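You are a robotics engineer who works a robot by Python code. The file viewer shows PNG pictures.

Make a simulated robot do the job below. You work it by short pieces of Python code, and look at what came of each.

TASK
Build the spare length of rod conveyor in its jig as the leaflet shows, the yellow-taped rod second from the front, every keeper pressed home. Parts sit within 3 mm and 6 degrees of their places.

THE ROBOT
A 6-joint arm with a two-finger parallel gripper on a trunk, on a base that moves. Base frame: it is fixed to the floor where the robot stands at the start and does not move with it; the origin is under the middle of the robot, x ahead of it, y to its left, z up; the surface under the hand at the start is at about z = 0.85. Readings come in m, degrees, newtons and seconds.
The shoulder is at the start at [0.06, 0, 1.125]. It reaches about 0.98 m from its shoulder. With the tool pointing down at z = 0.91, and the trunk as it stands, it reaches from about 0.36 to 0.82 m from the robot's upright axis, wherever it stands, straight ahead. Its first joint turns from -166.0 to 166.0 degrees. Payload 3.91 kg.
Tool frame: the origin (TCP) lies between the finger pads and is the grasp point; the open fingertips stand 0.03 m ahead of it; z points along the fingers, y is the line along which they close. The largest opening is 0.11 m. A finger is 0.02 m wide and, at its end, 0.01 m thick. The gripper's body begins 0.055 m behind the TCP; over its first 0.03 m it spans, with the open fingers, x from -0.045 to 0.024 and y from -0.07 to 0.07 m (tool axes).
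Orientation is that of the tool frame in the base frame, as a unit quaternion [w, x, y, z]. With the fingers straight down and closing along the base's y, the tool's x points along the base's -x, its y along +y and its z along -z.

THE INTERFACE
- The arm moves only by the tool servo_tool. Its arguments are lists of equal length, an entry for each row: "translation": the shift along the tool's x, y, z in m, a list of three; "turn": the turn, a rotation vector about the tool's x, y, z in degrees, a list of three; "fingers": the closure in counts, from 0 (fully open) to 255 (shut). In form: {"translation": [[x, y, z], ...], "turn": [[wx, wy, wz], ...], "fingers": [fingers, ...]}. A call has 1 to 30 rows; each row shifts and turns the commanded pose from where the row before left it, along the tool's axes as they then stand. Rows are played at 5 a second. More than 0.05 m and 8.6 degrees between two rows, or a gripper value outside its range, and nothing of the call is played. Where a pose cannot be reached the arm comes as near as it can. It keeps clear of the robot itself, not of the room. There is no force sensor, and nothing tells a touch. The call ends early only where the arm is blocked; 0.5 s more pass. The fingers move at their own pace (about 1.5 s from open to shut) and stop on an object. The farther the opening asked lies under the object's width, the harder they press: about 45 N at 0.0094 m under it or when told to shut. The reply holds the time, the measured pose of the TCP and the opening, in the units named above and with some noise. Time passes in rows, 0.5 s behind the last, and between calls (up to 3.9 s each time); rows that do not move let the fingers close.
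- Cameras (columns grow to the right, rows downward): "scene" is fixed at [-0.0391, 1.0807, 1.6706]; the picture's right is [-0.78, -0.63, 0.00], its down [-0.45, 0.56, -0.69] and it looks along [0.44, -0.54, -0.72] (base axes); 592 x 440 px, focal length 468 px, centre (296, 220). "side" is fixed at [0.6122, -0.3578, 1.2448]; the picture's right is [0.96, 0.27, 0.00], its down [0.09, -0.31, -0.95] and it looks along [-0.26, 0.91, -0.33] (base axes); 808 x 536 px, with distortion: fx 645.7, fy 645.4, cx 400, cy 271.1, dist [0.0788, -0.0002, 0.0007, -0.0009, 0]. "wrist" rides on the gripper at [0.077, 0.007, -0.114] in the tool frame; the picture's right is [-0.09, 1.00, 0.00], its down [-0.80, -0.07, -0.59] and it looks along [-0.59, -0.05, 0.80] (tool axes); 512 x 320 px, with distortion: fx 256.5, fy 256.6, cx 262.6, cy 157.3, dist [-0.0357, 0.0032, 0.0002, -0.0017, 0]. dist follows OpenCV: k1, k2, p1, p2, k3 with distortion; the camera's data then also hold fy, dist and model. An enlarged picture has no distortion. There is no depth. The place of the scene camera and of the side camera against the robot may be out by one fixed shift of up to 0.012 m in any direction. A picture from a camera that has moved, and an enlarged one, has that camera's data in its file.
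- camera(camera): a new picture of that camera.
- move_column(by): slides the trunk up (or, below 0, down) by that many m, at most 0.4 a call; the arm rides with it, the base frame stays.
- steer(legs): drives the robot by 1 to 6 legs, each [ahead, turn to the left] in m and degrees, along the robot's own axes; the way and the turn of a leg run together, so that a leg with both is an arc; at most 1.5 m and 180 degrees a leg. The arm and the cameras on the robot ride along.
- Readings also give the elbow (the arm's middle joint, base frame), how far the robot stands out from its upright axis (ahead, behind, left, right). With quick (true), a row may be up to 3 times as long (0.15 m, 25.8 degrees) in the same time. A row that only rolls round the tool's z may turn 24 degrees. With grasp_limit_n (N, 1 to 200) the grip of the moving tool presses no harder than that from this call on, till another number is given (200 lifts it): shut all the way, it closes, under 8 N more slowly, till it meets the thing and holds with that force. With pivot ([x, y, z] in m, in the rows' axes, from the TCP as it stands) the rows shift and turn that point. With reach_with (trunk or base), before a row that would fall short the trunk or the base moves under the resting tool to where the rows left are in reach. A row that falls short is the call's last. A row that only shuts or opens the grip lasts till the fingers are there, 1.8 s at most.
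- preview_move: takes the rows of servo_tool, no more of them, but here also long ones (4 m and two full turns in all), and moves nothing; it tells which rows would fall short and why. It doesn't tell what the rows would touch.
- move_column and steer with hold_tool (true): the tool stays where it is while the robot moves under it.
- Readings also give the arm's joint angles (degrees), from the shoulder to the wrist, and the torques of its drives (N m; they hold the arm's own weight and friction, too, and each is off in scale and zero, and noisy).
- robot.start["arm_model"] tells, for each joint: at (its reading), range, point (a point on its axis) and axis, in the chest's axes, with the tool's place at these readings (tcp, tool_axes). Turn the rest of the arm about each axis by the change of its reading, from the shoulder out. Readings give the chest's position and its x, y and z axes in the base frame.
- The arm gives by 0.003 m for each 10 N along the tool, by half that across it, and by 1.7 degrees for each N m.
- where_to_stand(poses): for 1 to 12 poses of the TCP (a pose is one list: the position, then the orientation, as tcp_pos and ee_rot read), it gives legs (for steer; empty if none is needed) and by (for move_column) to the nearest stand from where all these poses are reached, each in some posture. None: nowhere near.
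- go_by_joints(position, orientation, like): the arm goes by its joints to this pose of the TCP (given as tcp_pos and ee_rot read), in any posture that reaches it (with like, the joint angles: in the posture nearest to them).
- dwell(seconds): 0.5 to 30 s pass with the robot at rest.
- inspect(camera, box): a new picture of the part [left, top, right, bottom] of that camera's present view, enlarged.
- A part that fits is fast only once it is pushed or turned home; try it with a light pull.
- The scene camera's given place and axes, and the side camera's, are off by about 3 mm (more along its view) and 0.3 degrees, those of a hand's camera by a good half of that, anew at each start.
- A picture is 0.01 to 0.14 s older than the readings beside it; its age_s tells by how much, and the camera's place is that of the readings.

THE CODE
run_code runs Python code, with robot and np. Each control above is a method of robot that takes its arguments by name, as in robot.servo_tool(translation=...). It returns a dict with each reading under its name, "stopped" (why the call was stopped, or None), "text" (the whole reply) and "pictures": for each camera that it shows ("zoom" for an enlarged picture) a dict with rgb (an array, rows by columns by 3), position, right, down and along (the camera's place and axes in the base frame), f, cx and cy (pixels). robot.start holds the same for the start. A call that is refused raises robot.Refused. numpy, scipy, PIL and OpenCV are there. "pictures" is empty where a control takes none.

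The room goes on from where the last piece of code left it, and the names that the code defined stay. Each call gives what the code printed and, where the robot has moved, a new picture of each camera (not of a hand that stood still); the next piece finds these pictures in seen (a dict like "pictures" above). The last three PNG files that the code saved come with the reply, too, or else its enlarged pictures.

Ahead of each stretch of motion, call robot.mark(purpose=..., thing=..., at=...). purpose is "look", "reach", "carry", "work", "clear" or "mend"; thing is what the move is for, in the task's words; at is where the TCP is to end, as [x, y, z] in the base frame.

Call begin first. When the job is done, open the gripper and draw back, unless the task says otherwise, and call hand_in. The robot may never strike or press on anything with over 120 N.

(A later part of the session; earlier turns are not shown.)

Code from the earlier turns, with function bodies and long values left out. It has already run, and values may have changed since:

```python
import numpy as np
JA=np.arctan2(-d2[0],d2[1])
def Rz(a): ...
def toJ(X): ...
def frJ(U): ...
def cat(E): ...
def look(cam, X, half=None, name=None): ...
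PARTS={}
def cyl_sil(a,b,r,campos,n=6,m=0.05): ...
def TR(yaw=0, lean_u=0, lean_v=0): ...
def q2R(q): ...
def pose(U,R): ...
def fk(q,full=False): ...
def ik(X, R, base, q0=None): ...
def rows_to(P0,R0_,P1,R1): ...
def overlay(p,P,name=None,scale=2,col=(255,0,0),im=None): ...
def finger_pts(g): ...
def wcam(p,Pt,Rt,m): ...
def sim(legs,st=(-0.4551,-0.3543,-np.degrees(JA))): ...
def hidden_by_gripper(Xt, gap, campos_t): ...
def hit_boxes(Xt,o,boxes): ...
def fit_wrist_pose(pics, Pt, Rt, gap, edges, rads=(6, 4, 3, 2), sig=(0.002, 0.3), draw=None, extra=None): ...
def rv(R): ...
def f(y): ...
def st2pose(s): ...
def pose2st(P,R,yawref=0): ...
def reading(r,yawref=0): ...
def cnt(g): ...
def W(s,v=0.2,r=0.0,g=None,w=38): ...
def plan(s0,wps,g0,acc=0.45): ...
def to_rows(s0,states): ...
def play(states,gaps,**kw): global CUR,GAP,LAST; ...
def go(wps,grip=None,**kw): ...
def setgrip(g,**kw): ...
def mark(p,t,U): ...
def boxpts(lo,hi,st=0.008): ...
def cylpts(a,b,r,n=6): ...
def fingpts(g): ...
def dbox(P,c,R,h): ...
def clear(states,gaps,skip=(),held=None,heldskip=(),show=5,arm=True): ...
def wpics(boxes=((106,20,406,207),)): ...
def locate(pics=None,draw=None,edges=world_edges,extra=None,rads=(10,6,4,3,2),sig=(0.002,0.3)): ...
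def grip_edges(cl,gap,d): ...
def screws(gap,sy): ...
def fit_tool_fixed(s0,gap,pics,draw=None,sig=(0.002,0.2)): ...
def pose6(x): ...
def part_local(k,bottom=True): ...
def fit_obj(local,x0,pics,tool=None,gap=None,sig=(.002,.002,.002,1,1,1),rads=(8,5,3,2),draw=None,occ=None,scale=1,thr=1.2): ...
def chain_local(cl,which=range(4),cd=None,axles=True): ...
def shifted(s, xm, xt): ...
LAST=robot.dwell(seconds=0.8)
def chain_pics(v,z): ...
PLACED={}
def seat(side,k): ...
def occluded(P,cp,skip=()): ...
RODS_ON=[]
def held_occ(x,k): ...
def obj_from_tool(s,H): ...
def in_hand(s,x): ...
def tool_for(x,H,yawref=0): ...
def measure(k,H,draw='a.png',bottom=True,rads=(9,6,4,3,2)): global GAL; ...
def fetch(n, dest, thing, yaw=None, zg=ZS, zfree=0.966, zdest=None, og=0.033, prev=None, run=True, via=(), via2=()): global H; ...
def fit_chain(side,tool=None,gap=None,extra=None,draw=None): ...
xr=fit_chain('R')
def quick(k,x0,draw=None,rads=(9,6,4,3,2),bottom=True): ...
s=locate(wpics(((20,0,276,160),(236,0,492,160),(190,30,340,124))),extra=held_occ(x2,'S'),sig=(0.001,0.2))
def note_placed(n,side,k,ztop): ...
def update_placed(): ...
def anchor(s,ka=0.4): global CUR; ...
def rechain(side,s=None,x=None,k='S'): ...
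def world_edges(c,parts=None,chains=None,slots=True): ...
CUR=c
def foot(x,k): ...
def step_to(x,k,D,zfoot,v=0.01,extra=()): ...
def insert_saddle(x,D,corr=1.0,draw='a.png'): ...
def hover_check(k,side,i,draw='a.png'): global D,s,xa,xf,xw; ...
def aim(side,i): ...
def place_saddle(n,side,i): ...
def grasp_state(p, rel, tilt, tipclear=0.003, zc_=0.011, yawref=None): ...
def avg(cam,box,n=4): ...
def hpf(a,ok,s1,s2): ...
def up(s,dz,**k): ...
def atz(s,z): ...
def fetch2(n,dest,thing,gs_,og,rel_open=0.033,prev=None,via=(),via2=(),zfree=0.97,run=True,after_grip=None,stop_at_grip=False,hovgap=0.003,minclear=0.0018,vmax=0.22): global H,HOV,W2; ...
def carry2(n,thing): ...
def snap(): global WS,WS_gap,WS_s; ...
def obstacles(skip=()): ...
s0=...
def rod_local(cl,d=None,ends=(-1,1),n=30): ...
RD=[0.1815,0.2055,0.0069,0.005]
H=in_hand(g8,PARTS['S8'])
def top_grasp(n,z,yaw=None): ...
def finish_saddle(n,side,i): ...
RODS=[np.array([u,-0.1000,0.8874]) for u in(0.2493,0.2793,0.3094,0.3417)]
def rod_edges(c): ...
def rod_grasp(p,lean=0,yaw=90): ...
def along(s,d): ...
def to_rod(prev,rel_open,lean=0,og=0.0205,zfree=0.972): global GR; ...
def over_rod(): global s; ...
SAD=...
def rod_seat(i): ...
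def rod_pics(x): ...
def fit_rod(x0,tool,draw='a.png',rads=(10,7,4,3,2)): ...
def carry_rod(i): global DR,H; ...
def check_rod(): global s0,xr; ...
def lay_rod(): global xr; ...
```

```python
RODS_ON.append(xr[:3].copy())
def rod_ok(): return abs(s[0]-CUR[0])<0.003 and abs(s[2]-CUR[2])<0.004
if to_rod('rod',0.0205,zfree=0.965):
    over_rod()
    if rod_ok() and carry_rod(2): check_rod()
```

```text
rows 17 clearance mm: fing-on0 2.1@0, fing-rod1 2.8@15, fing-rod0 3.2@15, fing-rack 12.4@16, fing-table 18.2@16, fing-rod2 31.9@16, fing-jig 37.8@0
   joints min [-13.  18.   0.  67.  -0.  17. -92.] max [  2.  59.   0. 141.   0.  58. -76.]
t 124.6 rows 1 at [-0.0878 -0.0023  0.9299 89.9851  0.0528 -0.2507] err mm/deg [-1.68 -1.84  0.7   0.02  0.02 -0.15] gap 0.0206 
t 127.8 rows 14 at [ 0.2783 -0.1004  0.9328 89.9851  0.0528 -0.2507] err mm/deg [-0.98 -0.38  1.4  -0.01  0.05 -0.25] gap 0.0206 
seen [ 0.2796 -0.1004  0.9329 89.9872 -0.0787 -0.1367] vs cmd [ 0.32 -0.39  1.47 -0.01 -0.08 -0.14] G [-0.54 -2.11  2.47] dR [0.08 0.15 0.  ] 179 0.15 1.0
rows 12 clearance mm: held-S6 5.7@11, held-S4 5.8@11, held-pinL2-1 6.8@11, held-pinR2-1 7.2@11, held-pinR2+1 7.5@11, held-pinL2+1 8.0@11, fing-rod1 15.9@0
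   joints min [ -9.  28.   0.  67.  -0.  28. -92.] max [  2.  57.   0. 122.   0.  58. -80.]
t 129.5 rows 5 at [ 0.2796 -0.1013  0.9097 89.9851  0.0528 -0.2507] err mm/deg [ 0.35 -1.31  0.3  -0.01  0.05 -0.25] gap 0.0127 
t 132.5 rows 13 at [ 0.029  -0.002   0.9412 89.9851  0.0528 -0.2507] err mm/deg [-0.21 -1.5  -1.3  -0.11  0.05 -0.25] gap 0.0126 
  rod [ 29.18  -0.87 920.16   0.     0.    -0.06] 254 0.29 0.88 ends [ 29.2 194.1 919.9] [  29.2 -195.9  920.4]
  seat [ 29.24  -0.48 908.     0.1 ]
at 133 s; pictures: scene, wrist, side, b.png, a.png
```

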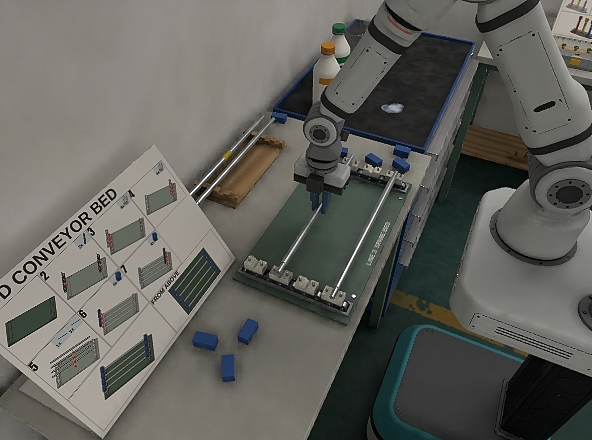

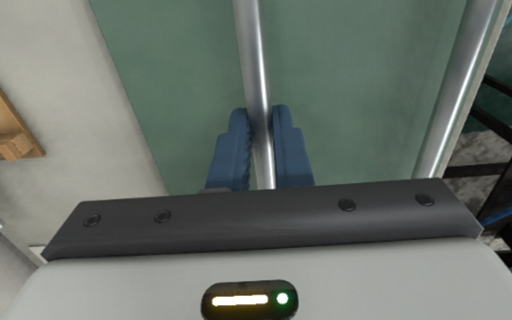

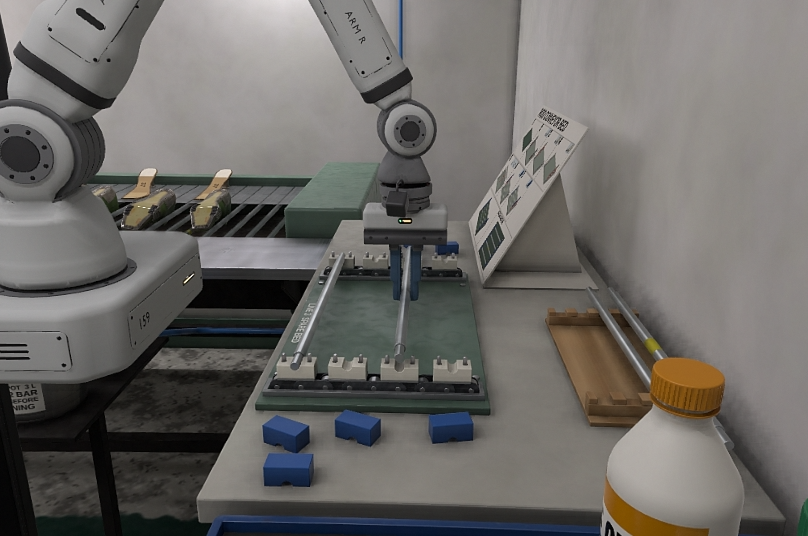

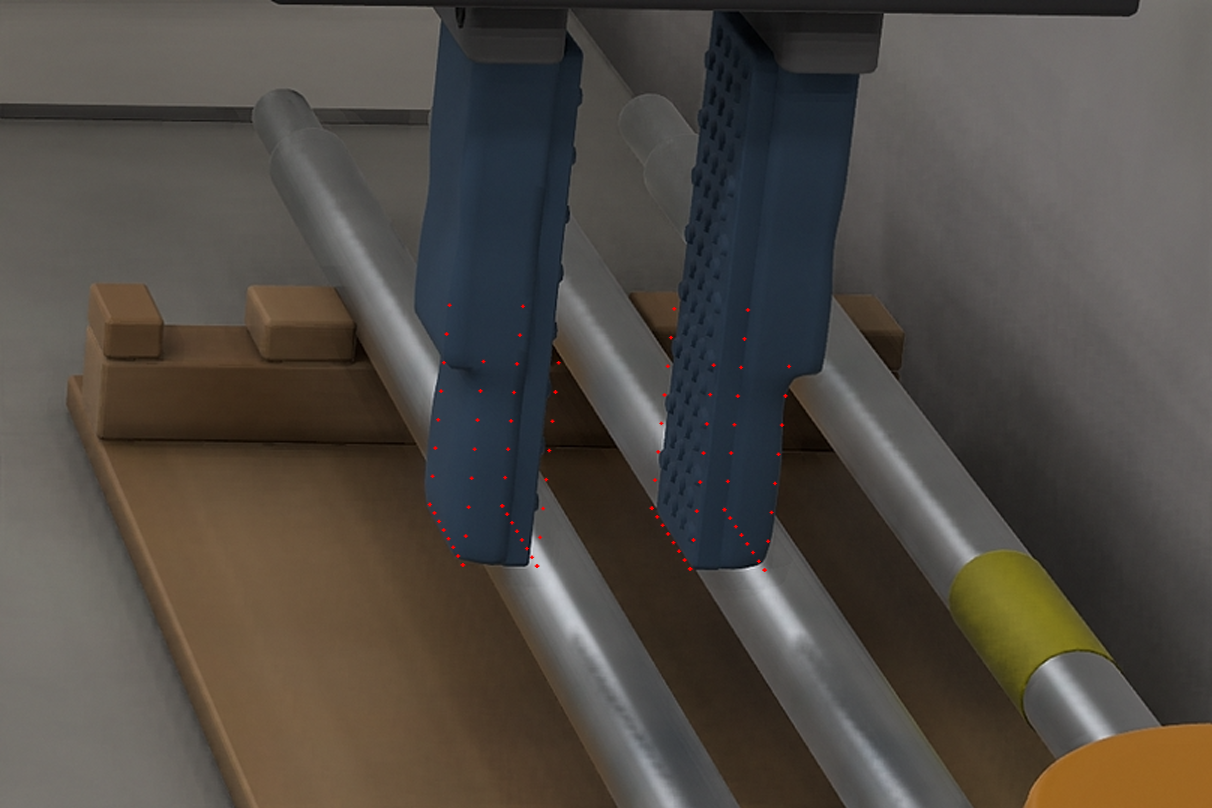

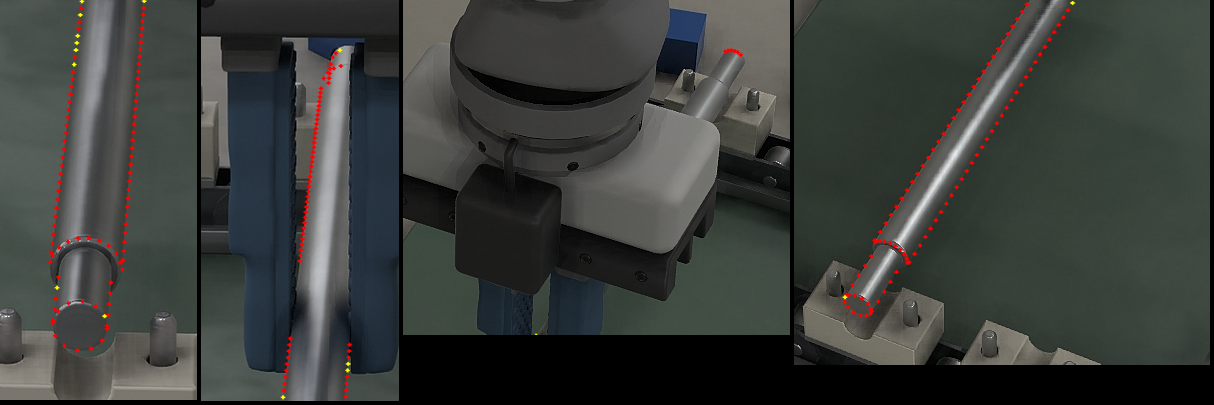

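```python
ok=lay_rod(); print(ok)
if ok:
    RODS_ON.append(np.r_[CUR[0],xr[1:3]]); print(RODS_ON)
    if to_rod('rod',0.0205,zfree=0.965):
        over_rod()
        if rod_ok() and carry_rod(3): check_rod()
```

```text
t 133.8 rows 5 at [ 0.0295 -0.0002  0.9285 89.9851  0.0528 -0.2507] err mm/deg [ 0.45  1.33  0.26 -0.08  0.04 -0.18] gap 0.0126 
[-0.5, -20.76, 0.02, -3.73, 0.04, 0.01, 0.1]
  rod [ 29.49  -0.55 907.71   0.    -0.     0.02] 233 0.27 0.85 ends [ 29.5 194.5 907.8] [  29.5 -195.5  907.7]
True
[array([-0.0873, -0.0002,  0.9081]), array([ 0.0291, -0.0005,  0.9077])]
rows 15 clearance mm: fing-on1 3.2@0, fing-rod0 3.2@13, fing-rod1 5.1@13, fing-rack 12.4@14, hand-wall 14.6@10, fing-table 18.2@14, arm-wall 22.6@10
   joints min [ -9.  28.   0.  56.  -0.  28. -92.] max [  2.  64.   0. 122.   0.  64. -80.]
t 134.7 rows 1 at [ 0.0293 -0.0006  0.9283 89.9849  0.2507  0.0528] err mm/deg [ 0.16  0.99  0.06 -0.08  0.23  0.13] gap 0.0205 
t 137.7 rows 13 at [ 0.3078 -0.0995  0.9337 89.9849  0.2507  0.0528] err mm/deg [-1.62  0.47  2.3  -0.02  0.25  0.05] gap 0.0205 
seen [ 0.308  -0.0995  0.9396 90.1477  0.3356 -0.0847] vs cmd [-1.39  0.46  8.15  0.15  0.34 -0.08] G [-1.57 -2.36  8.25] dR [-0.12 -0.11  0.16] 74 0.37 0.8
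at 138 s; pictures: scene, wrist, side, a.png, b.png
```

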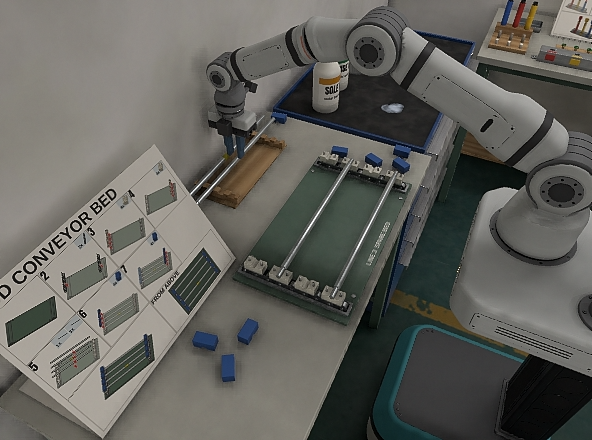

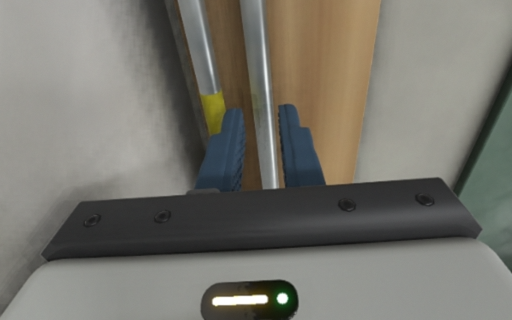

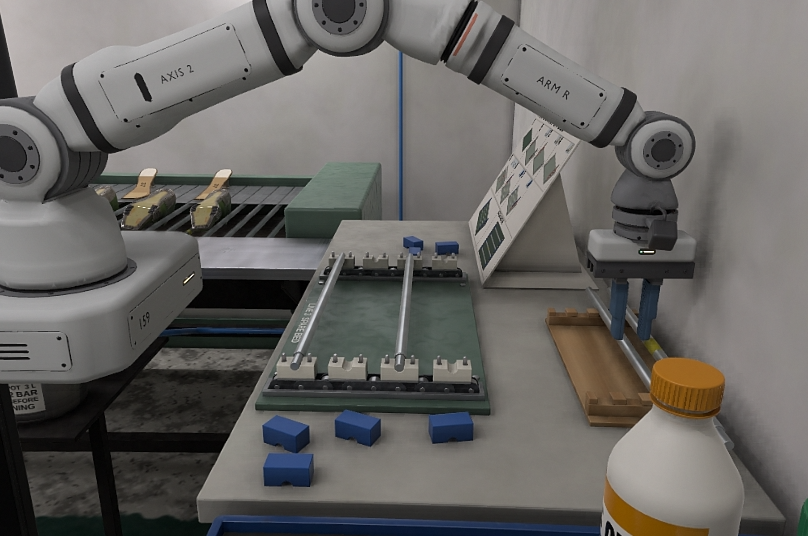

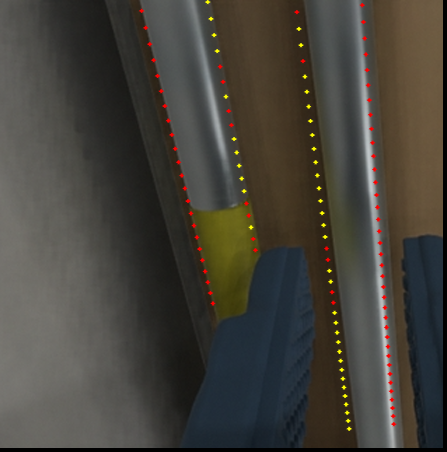

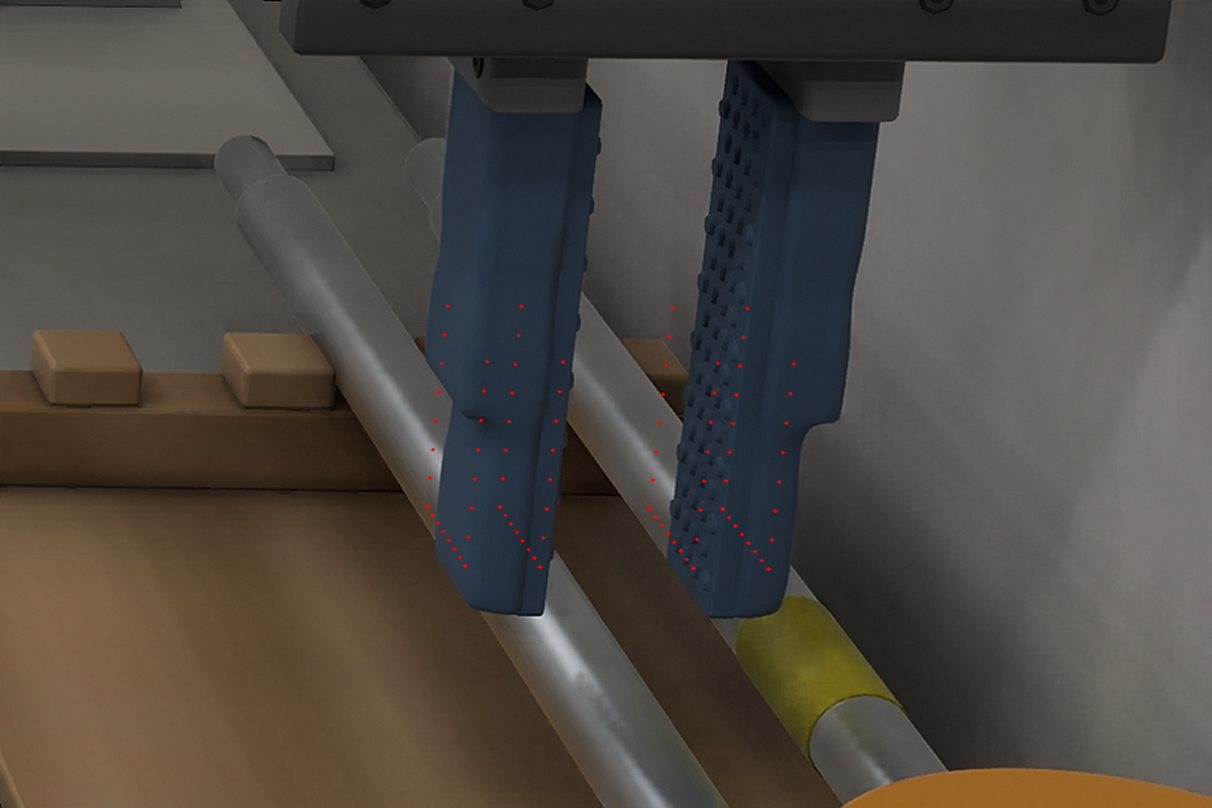

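```python
G=np.array([-0.0009,-0.0023,0.0020])
def over_rod():
    global s
    pw=wpics(((130,20,390,182),)); best=None; s0=reading(LAST,CUR[3])
    for du,dz in((0,0),(0.001,-0.001),(-0.001,0),(0.001,0.001),(0.002,0),(0,-0.0015)):
        P,R=st2pose(s0+[du,0,dz,0,0,0]); P2,R2,inf=fit_wrist_pose(pw,P,R,LAST['finger_gap'],rod_edges,rads=(4,3,2),sig=(0.0007,0.12))
        sc=inf['n']*inf['inl']
        if best is None or sc>best[0]: best=(sc,P2,R2,inf)
    P2,R2,inf=fit_wrist_pose(pw,best[1],best[2],LAST['finger_gap'],rod_edges,rads=(2,),sig=(0.0005,0.1),draw='a.png')
    s=pose2st(P2,R2,CUR[3]); print('seen',np.round(s,4),'vs cmd',np.round((s-CUR)*[1e3,1e3,1e3,1,1,1],2),inf['n'],inf['med'],inf['inl'])
    pf=[look('side',P2+[0,0,-0.01])]; overlay(pf[0],finger_pts(LAST['finger_gap'])@R2.T+P2,'b.png',1.5)
over_rod()
```

```text
seen [ 0.3105 -0.0996  0.9322 90.0254  0.2161  0.0551] vs cmd [1.14 0.36 0.82 0.03 0.22 0.06] 112 0.14 0.99
at 138 s; pictures: a.png, b.png
```

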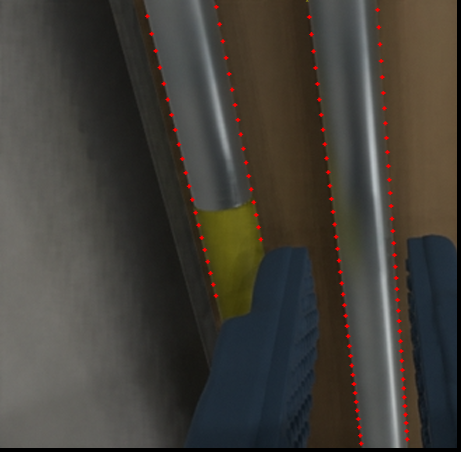

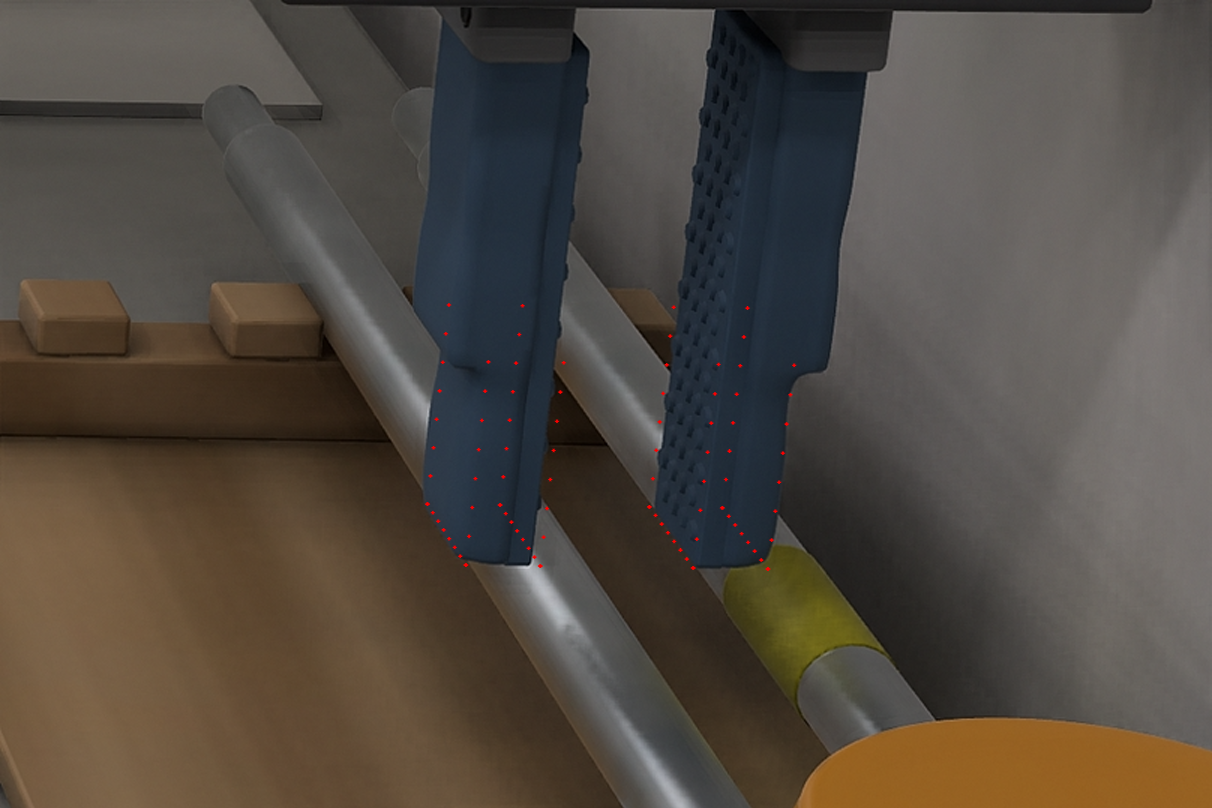

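```python
if rod_ok() and carry_rod(3): check_rod()
```

```text
rows 12 clearance mm: held-S8 5.7@11, held-S3 5.9@11, held-pinR3+1 7.0@11, held-pinL3-1 7.3@11, held-pinL3+1 7.5@11, held-pinR3-1 7.7@11, hand-wall 14.6@0
   joints min [ -8.  33.   0.  57.  -0.  34. -92.] max [  2.  62.   0. 111.   0.  63. -82.]
t 139.2 rows 4 at [ 0.3089 -0.1015  0.9097 89.9852  0.483  -0.0555] err mm/deg [-0.54 -1.53  0.3  -0.01  0.48 -0.06] gap 0.0127 
t 142.3 rows 13 at [ 0.0863 -0.0021  0.9428 89.985   0.161  -0.0185] err mm/deg [-1.77 -1.39  0.3  -0.11  0.16 -0.02] gap 0.0126 
  rod [ 87.04  -1.55 920.1    0.02  -0.    -0.  ] 266 0.25 0.85 ends [ 87.  193.4 920.1] [  87.1 -196.6  920.1]
  seat [ 88.06  -0.75 908.     0.1 ]
at 142 s; pictures: scene, wrist, side, a.png
```

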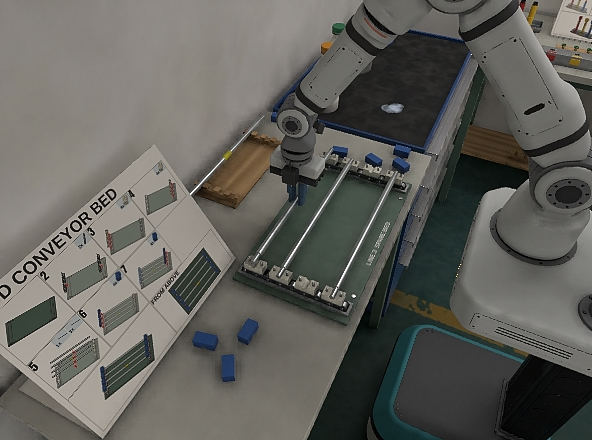

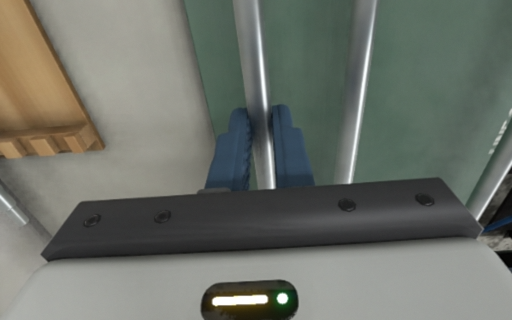

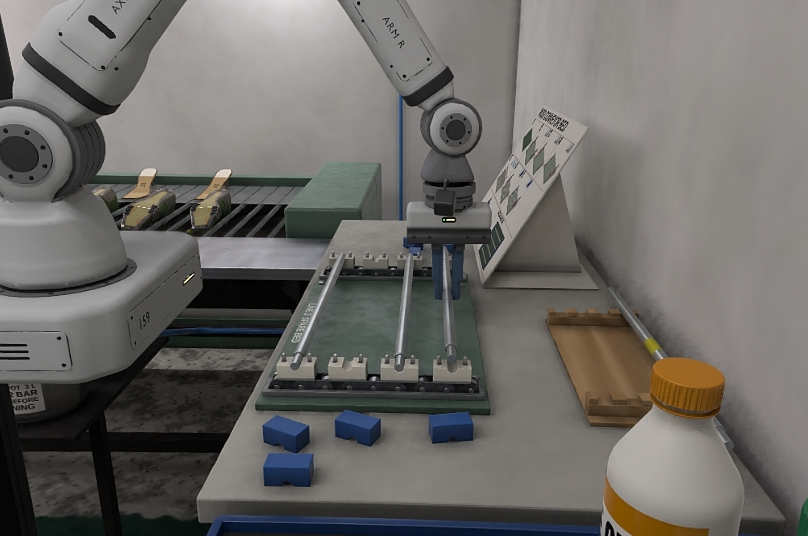

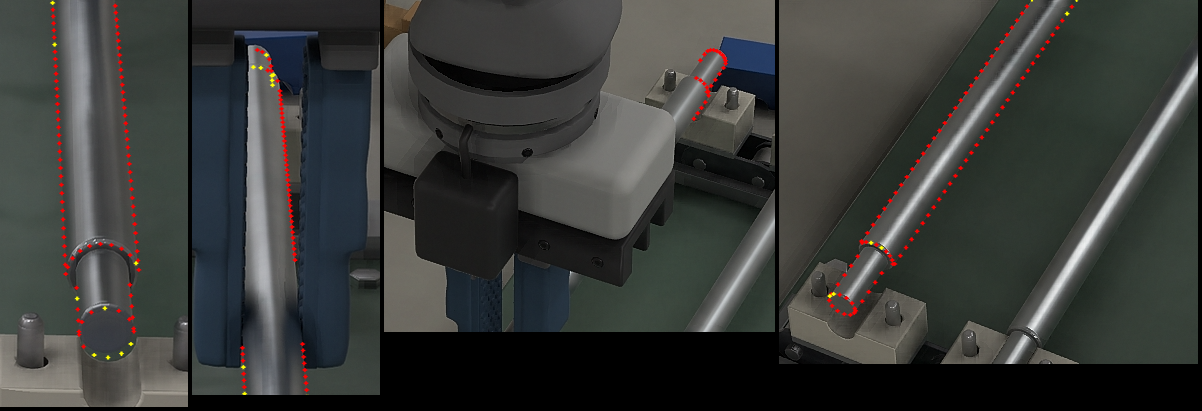

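```python
def rod_local(cl,d=None,ends=(-1,1),n=30):
    sh,en,r,r2=RD if d is None else d; E=cyl_sil((0,-sh+0.002,0),(0,sh-0.002,0),r,cl,n,0.0)
    for s_ in ends:
        E+=cyl_sil((0,s_*(sh+0.004),0),(0,s_*(en-0.001),0),r2,cl,6,0.0)
        for y,rr in((s_*sh,r),(s_*en,r2)):
            a0=np.arctan2(cl[2],cl[0]); facing=(cl[1]-y)*s_>0
            if facing and rr==r: continue
            t=a0+np.linspace(-1.2,1.2,12)
            if facing and rr==r2: t=a0+np.linspace(0,2*np.pi,30,endpoint=False)
            E.append((np.stack([rr*np.cos(t),y+0*t,rr*np.sin(t)],1),np.stack([-np.sin(t),0*t,np.cos(t)],1)))
    return cat(E)
def fit_rod(x0,tool,draw='a.png',rads=(7,4,3,2)):
    pics=rod_pics(x0); gap=LAST['finger_gap']; oc=lambda P,cp: occluded(P,cp); best=None
    f=lambda xi,rads,draw=None: fit_obj(lambda cl:rod_local(cl,n=70),xi,pics,tool,gap,rads=rads,occ=oc,sig=(.002,.002,.002,.4,1e-4,.4),draw=draw,scale=1.2)
    for d in((0,0,0),(0,.0015,0),(0,-.0015,0),(.001,0,.001),(-.001,0,-.001),(0,0,.001)):
        x,inf=f(np.array(x0,float)+np.r_[d,0,0,0],rads); sc=inf['n']*inf['inl']
        if best is None or sc>best[0]: best=(sc,x)
    x,inf=f(best[1],(3,2),draw)
    o,R=pose6(x); print('  rod',np.round(x*[1e3,1e3,1e3,1,1,1],2),inf['n'],inf['med'],inf['inl'],'ends',np.round(toJ(o+R@[0,.195,0])*1e3,1),np.round(toJ(o+R@[0,-.195,0])*1e3,1)); return x
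check_rod()
```

```text
rod [ 86.98  -1.51 920.49  -0.01  -0.    -0.15] 254 0.27 0.85 ends [ 87.  193.5 920. ] [  87.  -196.5  921. ]
  seat [ 88.06  -0.75 908.     0.1 ]
at 142 s; pictures: a.png
```

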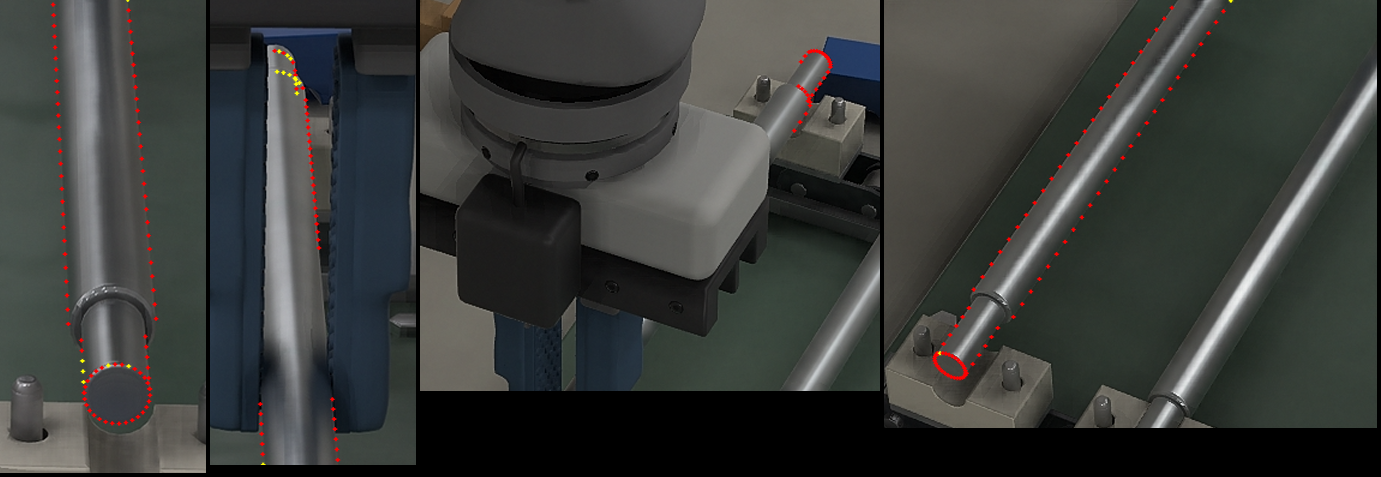

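```python
ok=lay_rod(); print(ok)
if ok:
    RODS_ON.append(np.r_[CUR[0],xr[1:3]])
    if to_rod('rod',0.0205,lean=22,og=0.024,zfree=0.965): over_rod()
```

```text
t 142.9 rows 2 at [ 0.0875  0.0013  0.9374 89.985   0.161  -0.0185] err mm/deg [ 0.13  2.66 -0.11 -0.08  0.11 -0.01] gap 0.0126 
  rod [ 87.51  -0.08 915.14   0.01   0.     0.06] 271 0.37 0.82 ends [ 87.5 194.9 915.4] [  87.5 -195.1  914.9]
t 143.8 rows 3 at [ 0.0896 -0.0008  0.9291 89.9851  0.322  -0.037 ] err mm/deg [ 1.68  1.3  -0.47 -0.08  0.27 -0.03] gap 0.0126 
[-0.48, -21.02, 0.02, -3.8, 0.16, -0.11, 0.03]
  rod [ 88.3   -0.9  907.55   0.02   0.    -0.01] 241 0.24 0.83 ends [ 88.2 194.1 907.5] [  88.4 -195.9  907.6]
True
rows 14 clearance mm: fing-on2 3.2@0, fing-rod0 3.4@13, fing-rack 4.7@13, fing-table 10.5@13, hand-wall 15.3@13, fing-wall 15.9@13, fing-on1 31.6@0
   joints min [ -8.  33.   0.  74.  -1.  27. -94.] max [  2.  57.   0. 111.   2.  36. -82.]
t 144.9 rows 1 at [ 0.0882 -0.0008  0.9294 89.9851  0.322  -0.037 ] err mm/deg [ 0.34  1.3  -0.17 -0.08  0.27 -0.03] gap 0.0205 
t 147.7 rows 11 at [ 0.3257 -0.0987  0.9282 89.8686 21.9397  0.1688] err mm/deg [ 0.52  1.32  0.   -0.13 -0.06  0.17] gap 0.0244 
seen [ 0.325  -0.0987  0.9277 90.0035 21.9197  0.1646] vs cmd [-0.2   1.32 -0.54  0.   -0.08  0.16] 73 0.19 1.0
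at 148 s; pictures: scene, wrist, side, a.png, b.png
```

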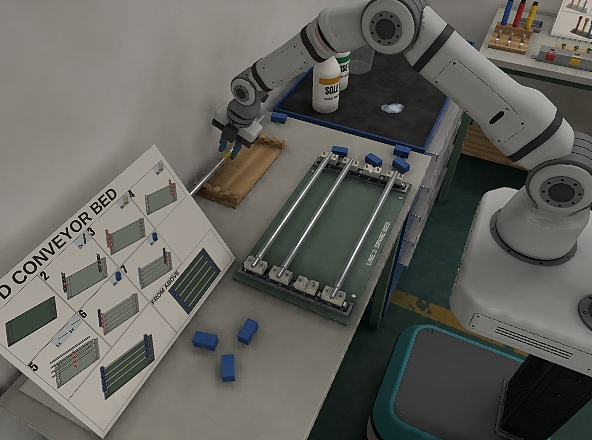

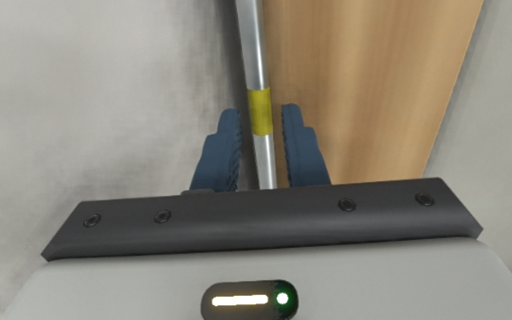

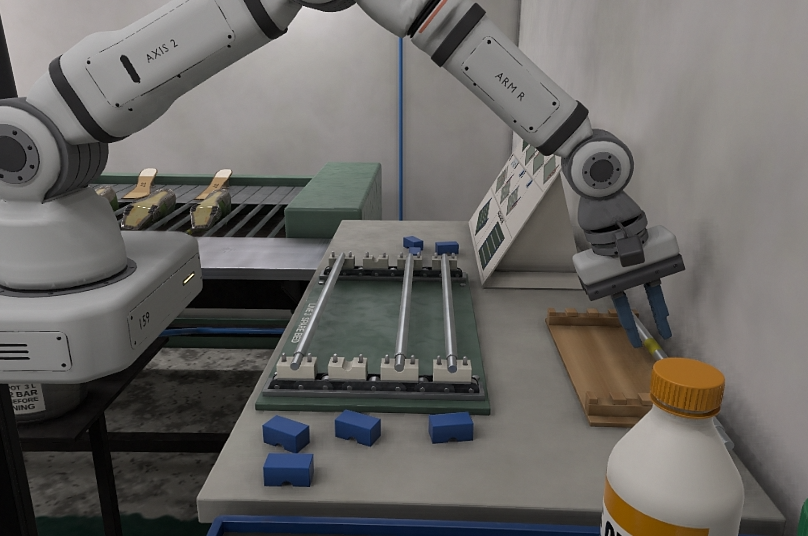

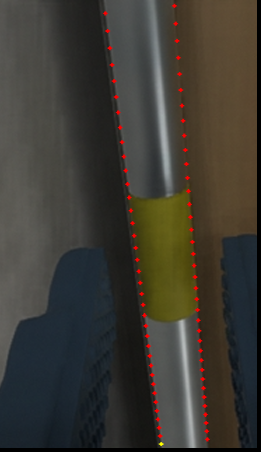

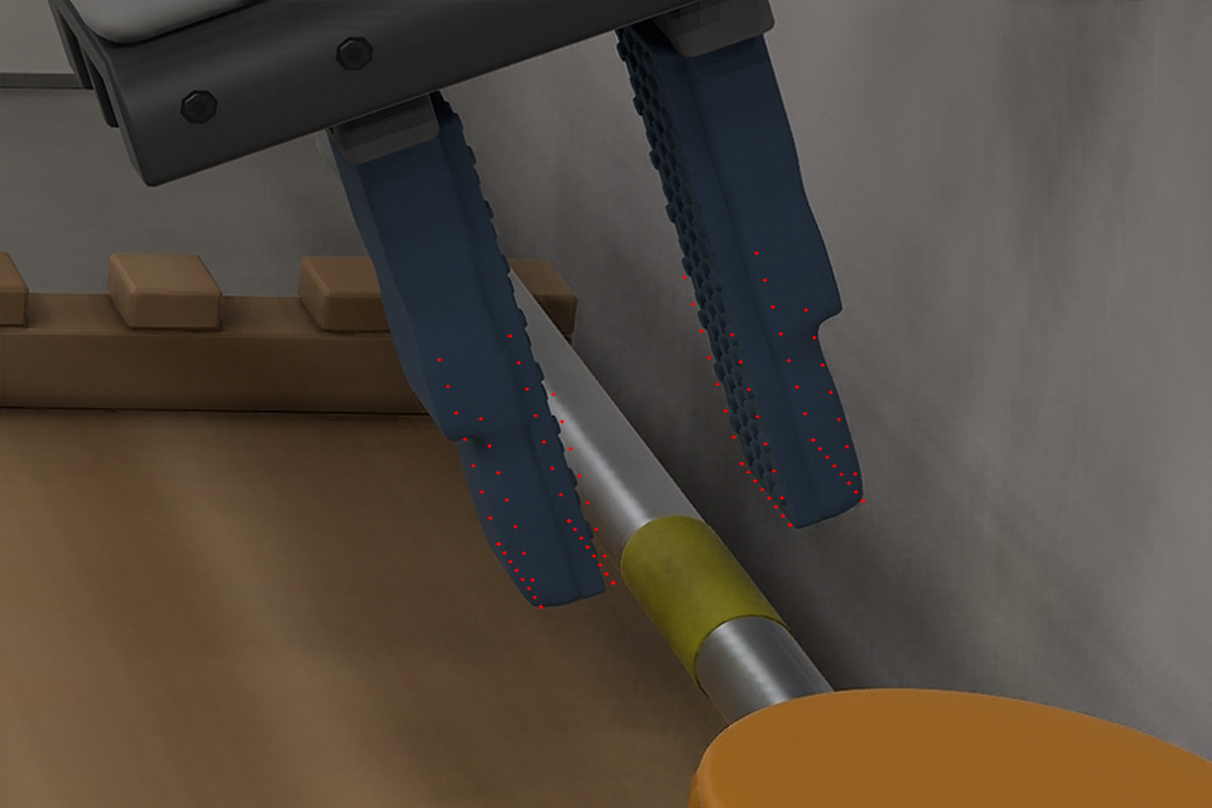

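```python
if rod_ok() and carry_rod(1): check_rod()
```

```text
rows 15 clearance mm: held-S2 5.8@14, held-S7 5.8@14, held-pinR1-1 6.9@14, held-pinL1-1 7.2@14, held-pinL1+1 7.6@14, held-pinR1+1 7.9@14, hand-wall 15.3@0
   joints min [-11.  23.   0.  74.  -1.  23. -94.] max [  2.  55.   0. 132.   2.  33. -79.]
t 149.1 rows 4 at [ 0.3341 -0.101   0.9084 90.078  22.1459 -0.0647] err mm/deg [ 0.67 -1.04  0.6   0.08  0.15 -0.06] gap 0.0129 
t 152.8 rows 16 at [-0.0277  0.0014  0.9416 89.824  -0.0187 -0.161 ] err mm/deg [ 1.35  1.49 -0.9  -0.16 -0.02 -0.16] gap 0.0126 
  rod [-28.45   0.69 919.71  -0.23   0.    -0.1 ] 221 0.26 0.9 ends [-27.7 195.7 919.4] [ -29.2 -194.3  920. ]
  seat [-29.04  -0.13 908.    -0.01]
at 153 s; pictures: scene, wrist, side, a.png
```

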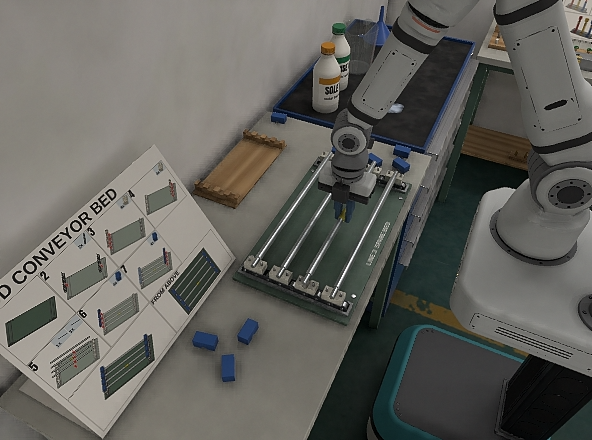

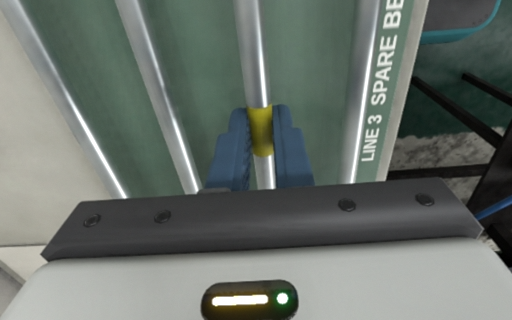

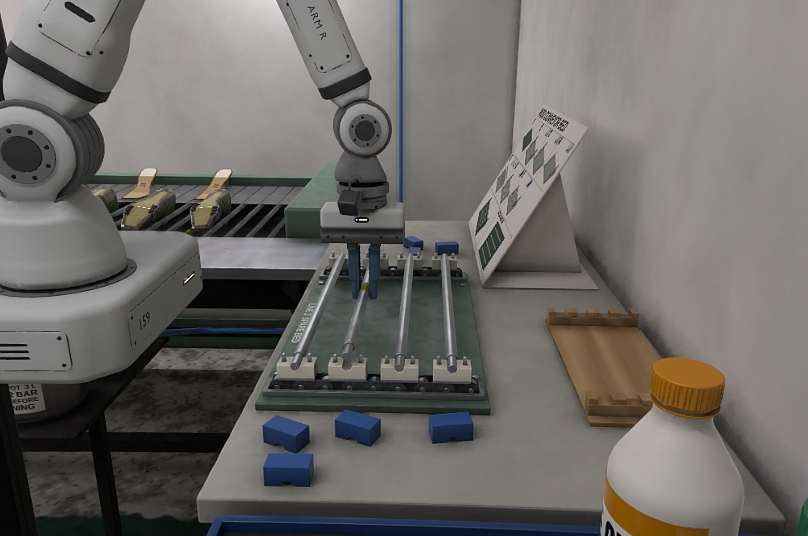

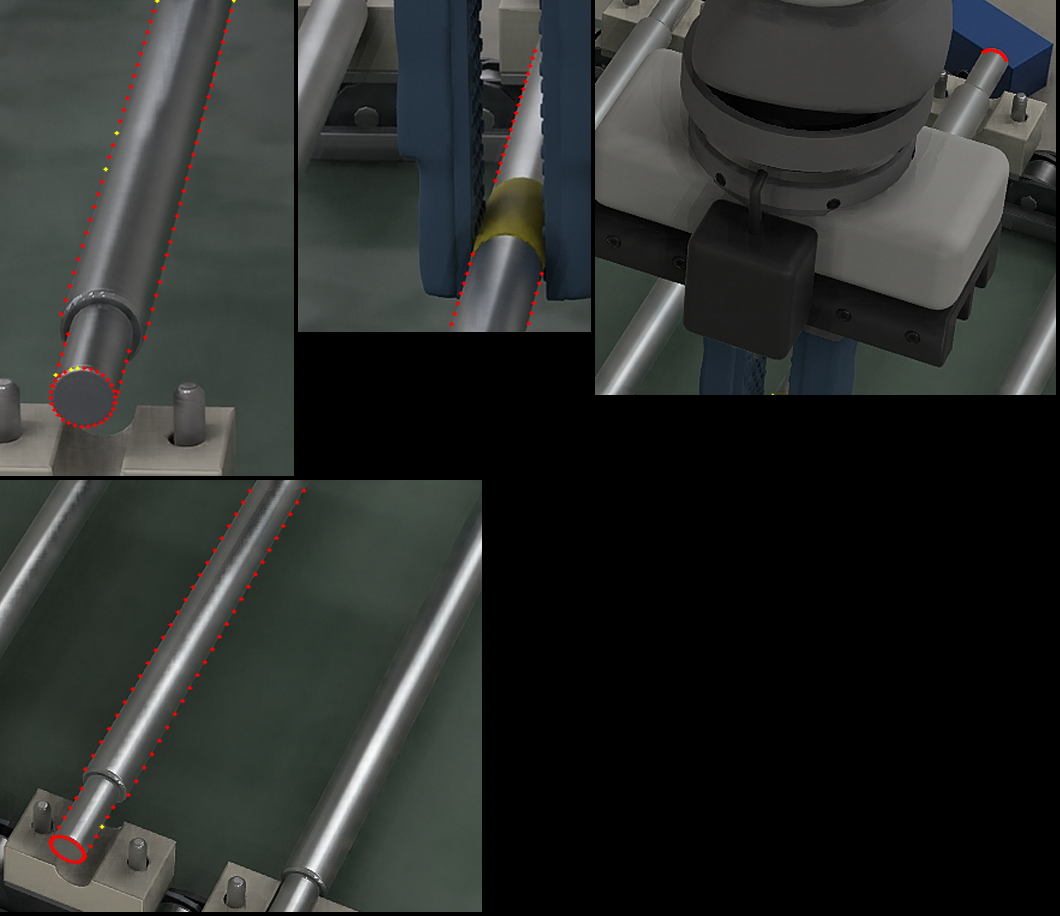

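```python
ok=lay_rod(); print(ok)
look('side',frJ([0,-0.195,0.905]),half=115,name='b.png'); look('scene',frJ([0,0.195,0.905]),half=62,name='c.png')
```

```text
t 154.1 rows 5 at [-0.0282 -0.0007  0.9302 89.824  -0.0187 -0.161 ] err mm/deg [ 0.12 -1.22  1.11 -0.11 -0.01 -0.11] gap 0.0126 
[-0.11, -18.59, 0.07, -3.17, -0.01, 0.0, 0.14]
  rod [-28.89  -0.99 907.96  -0.17  -0.    -0.23] 190 0.26 0.83 ends [-28.3 194.  907.2] [ -29.5 -196.   908.7]
True
at 154 s; pictures: scene, wrist, side, a.png, b.png, c.png
```

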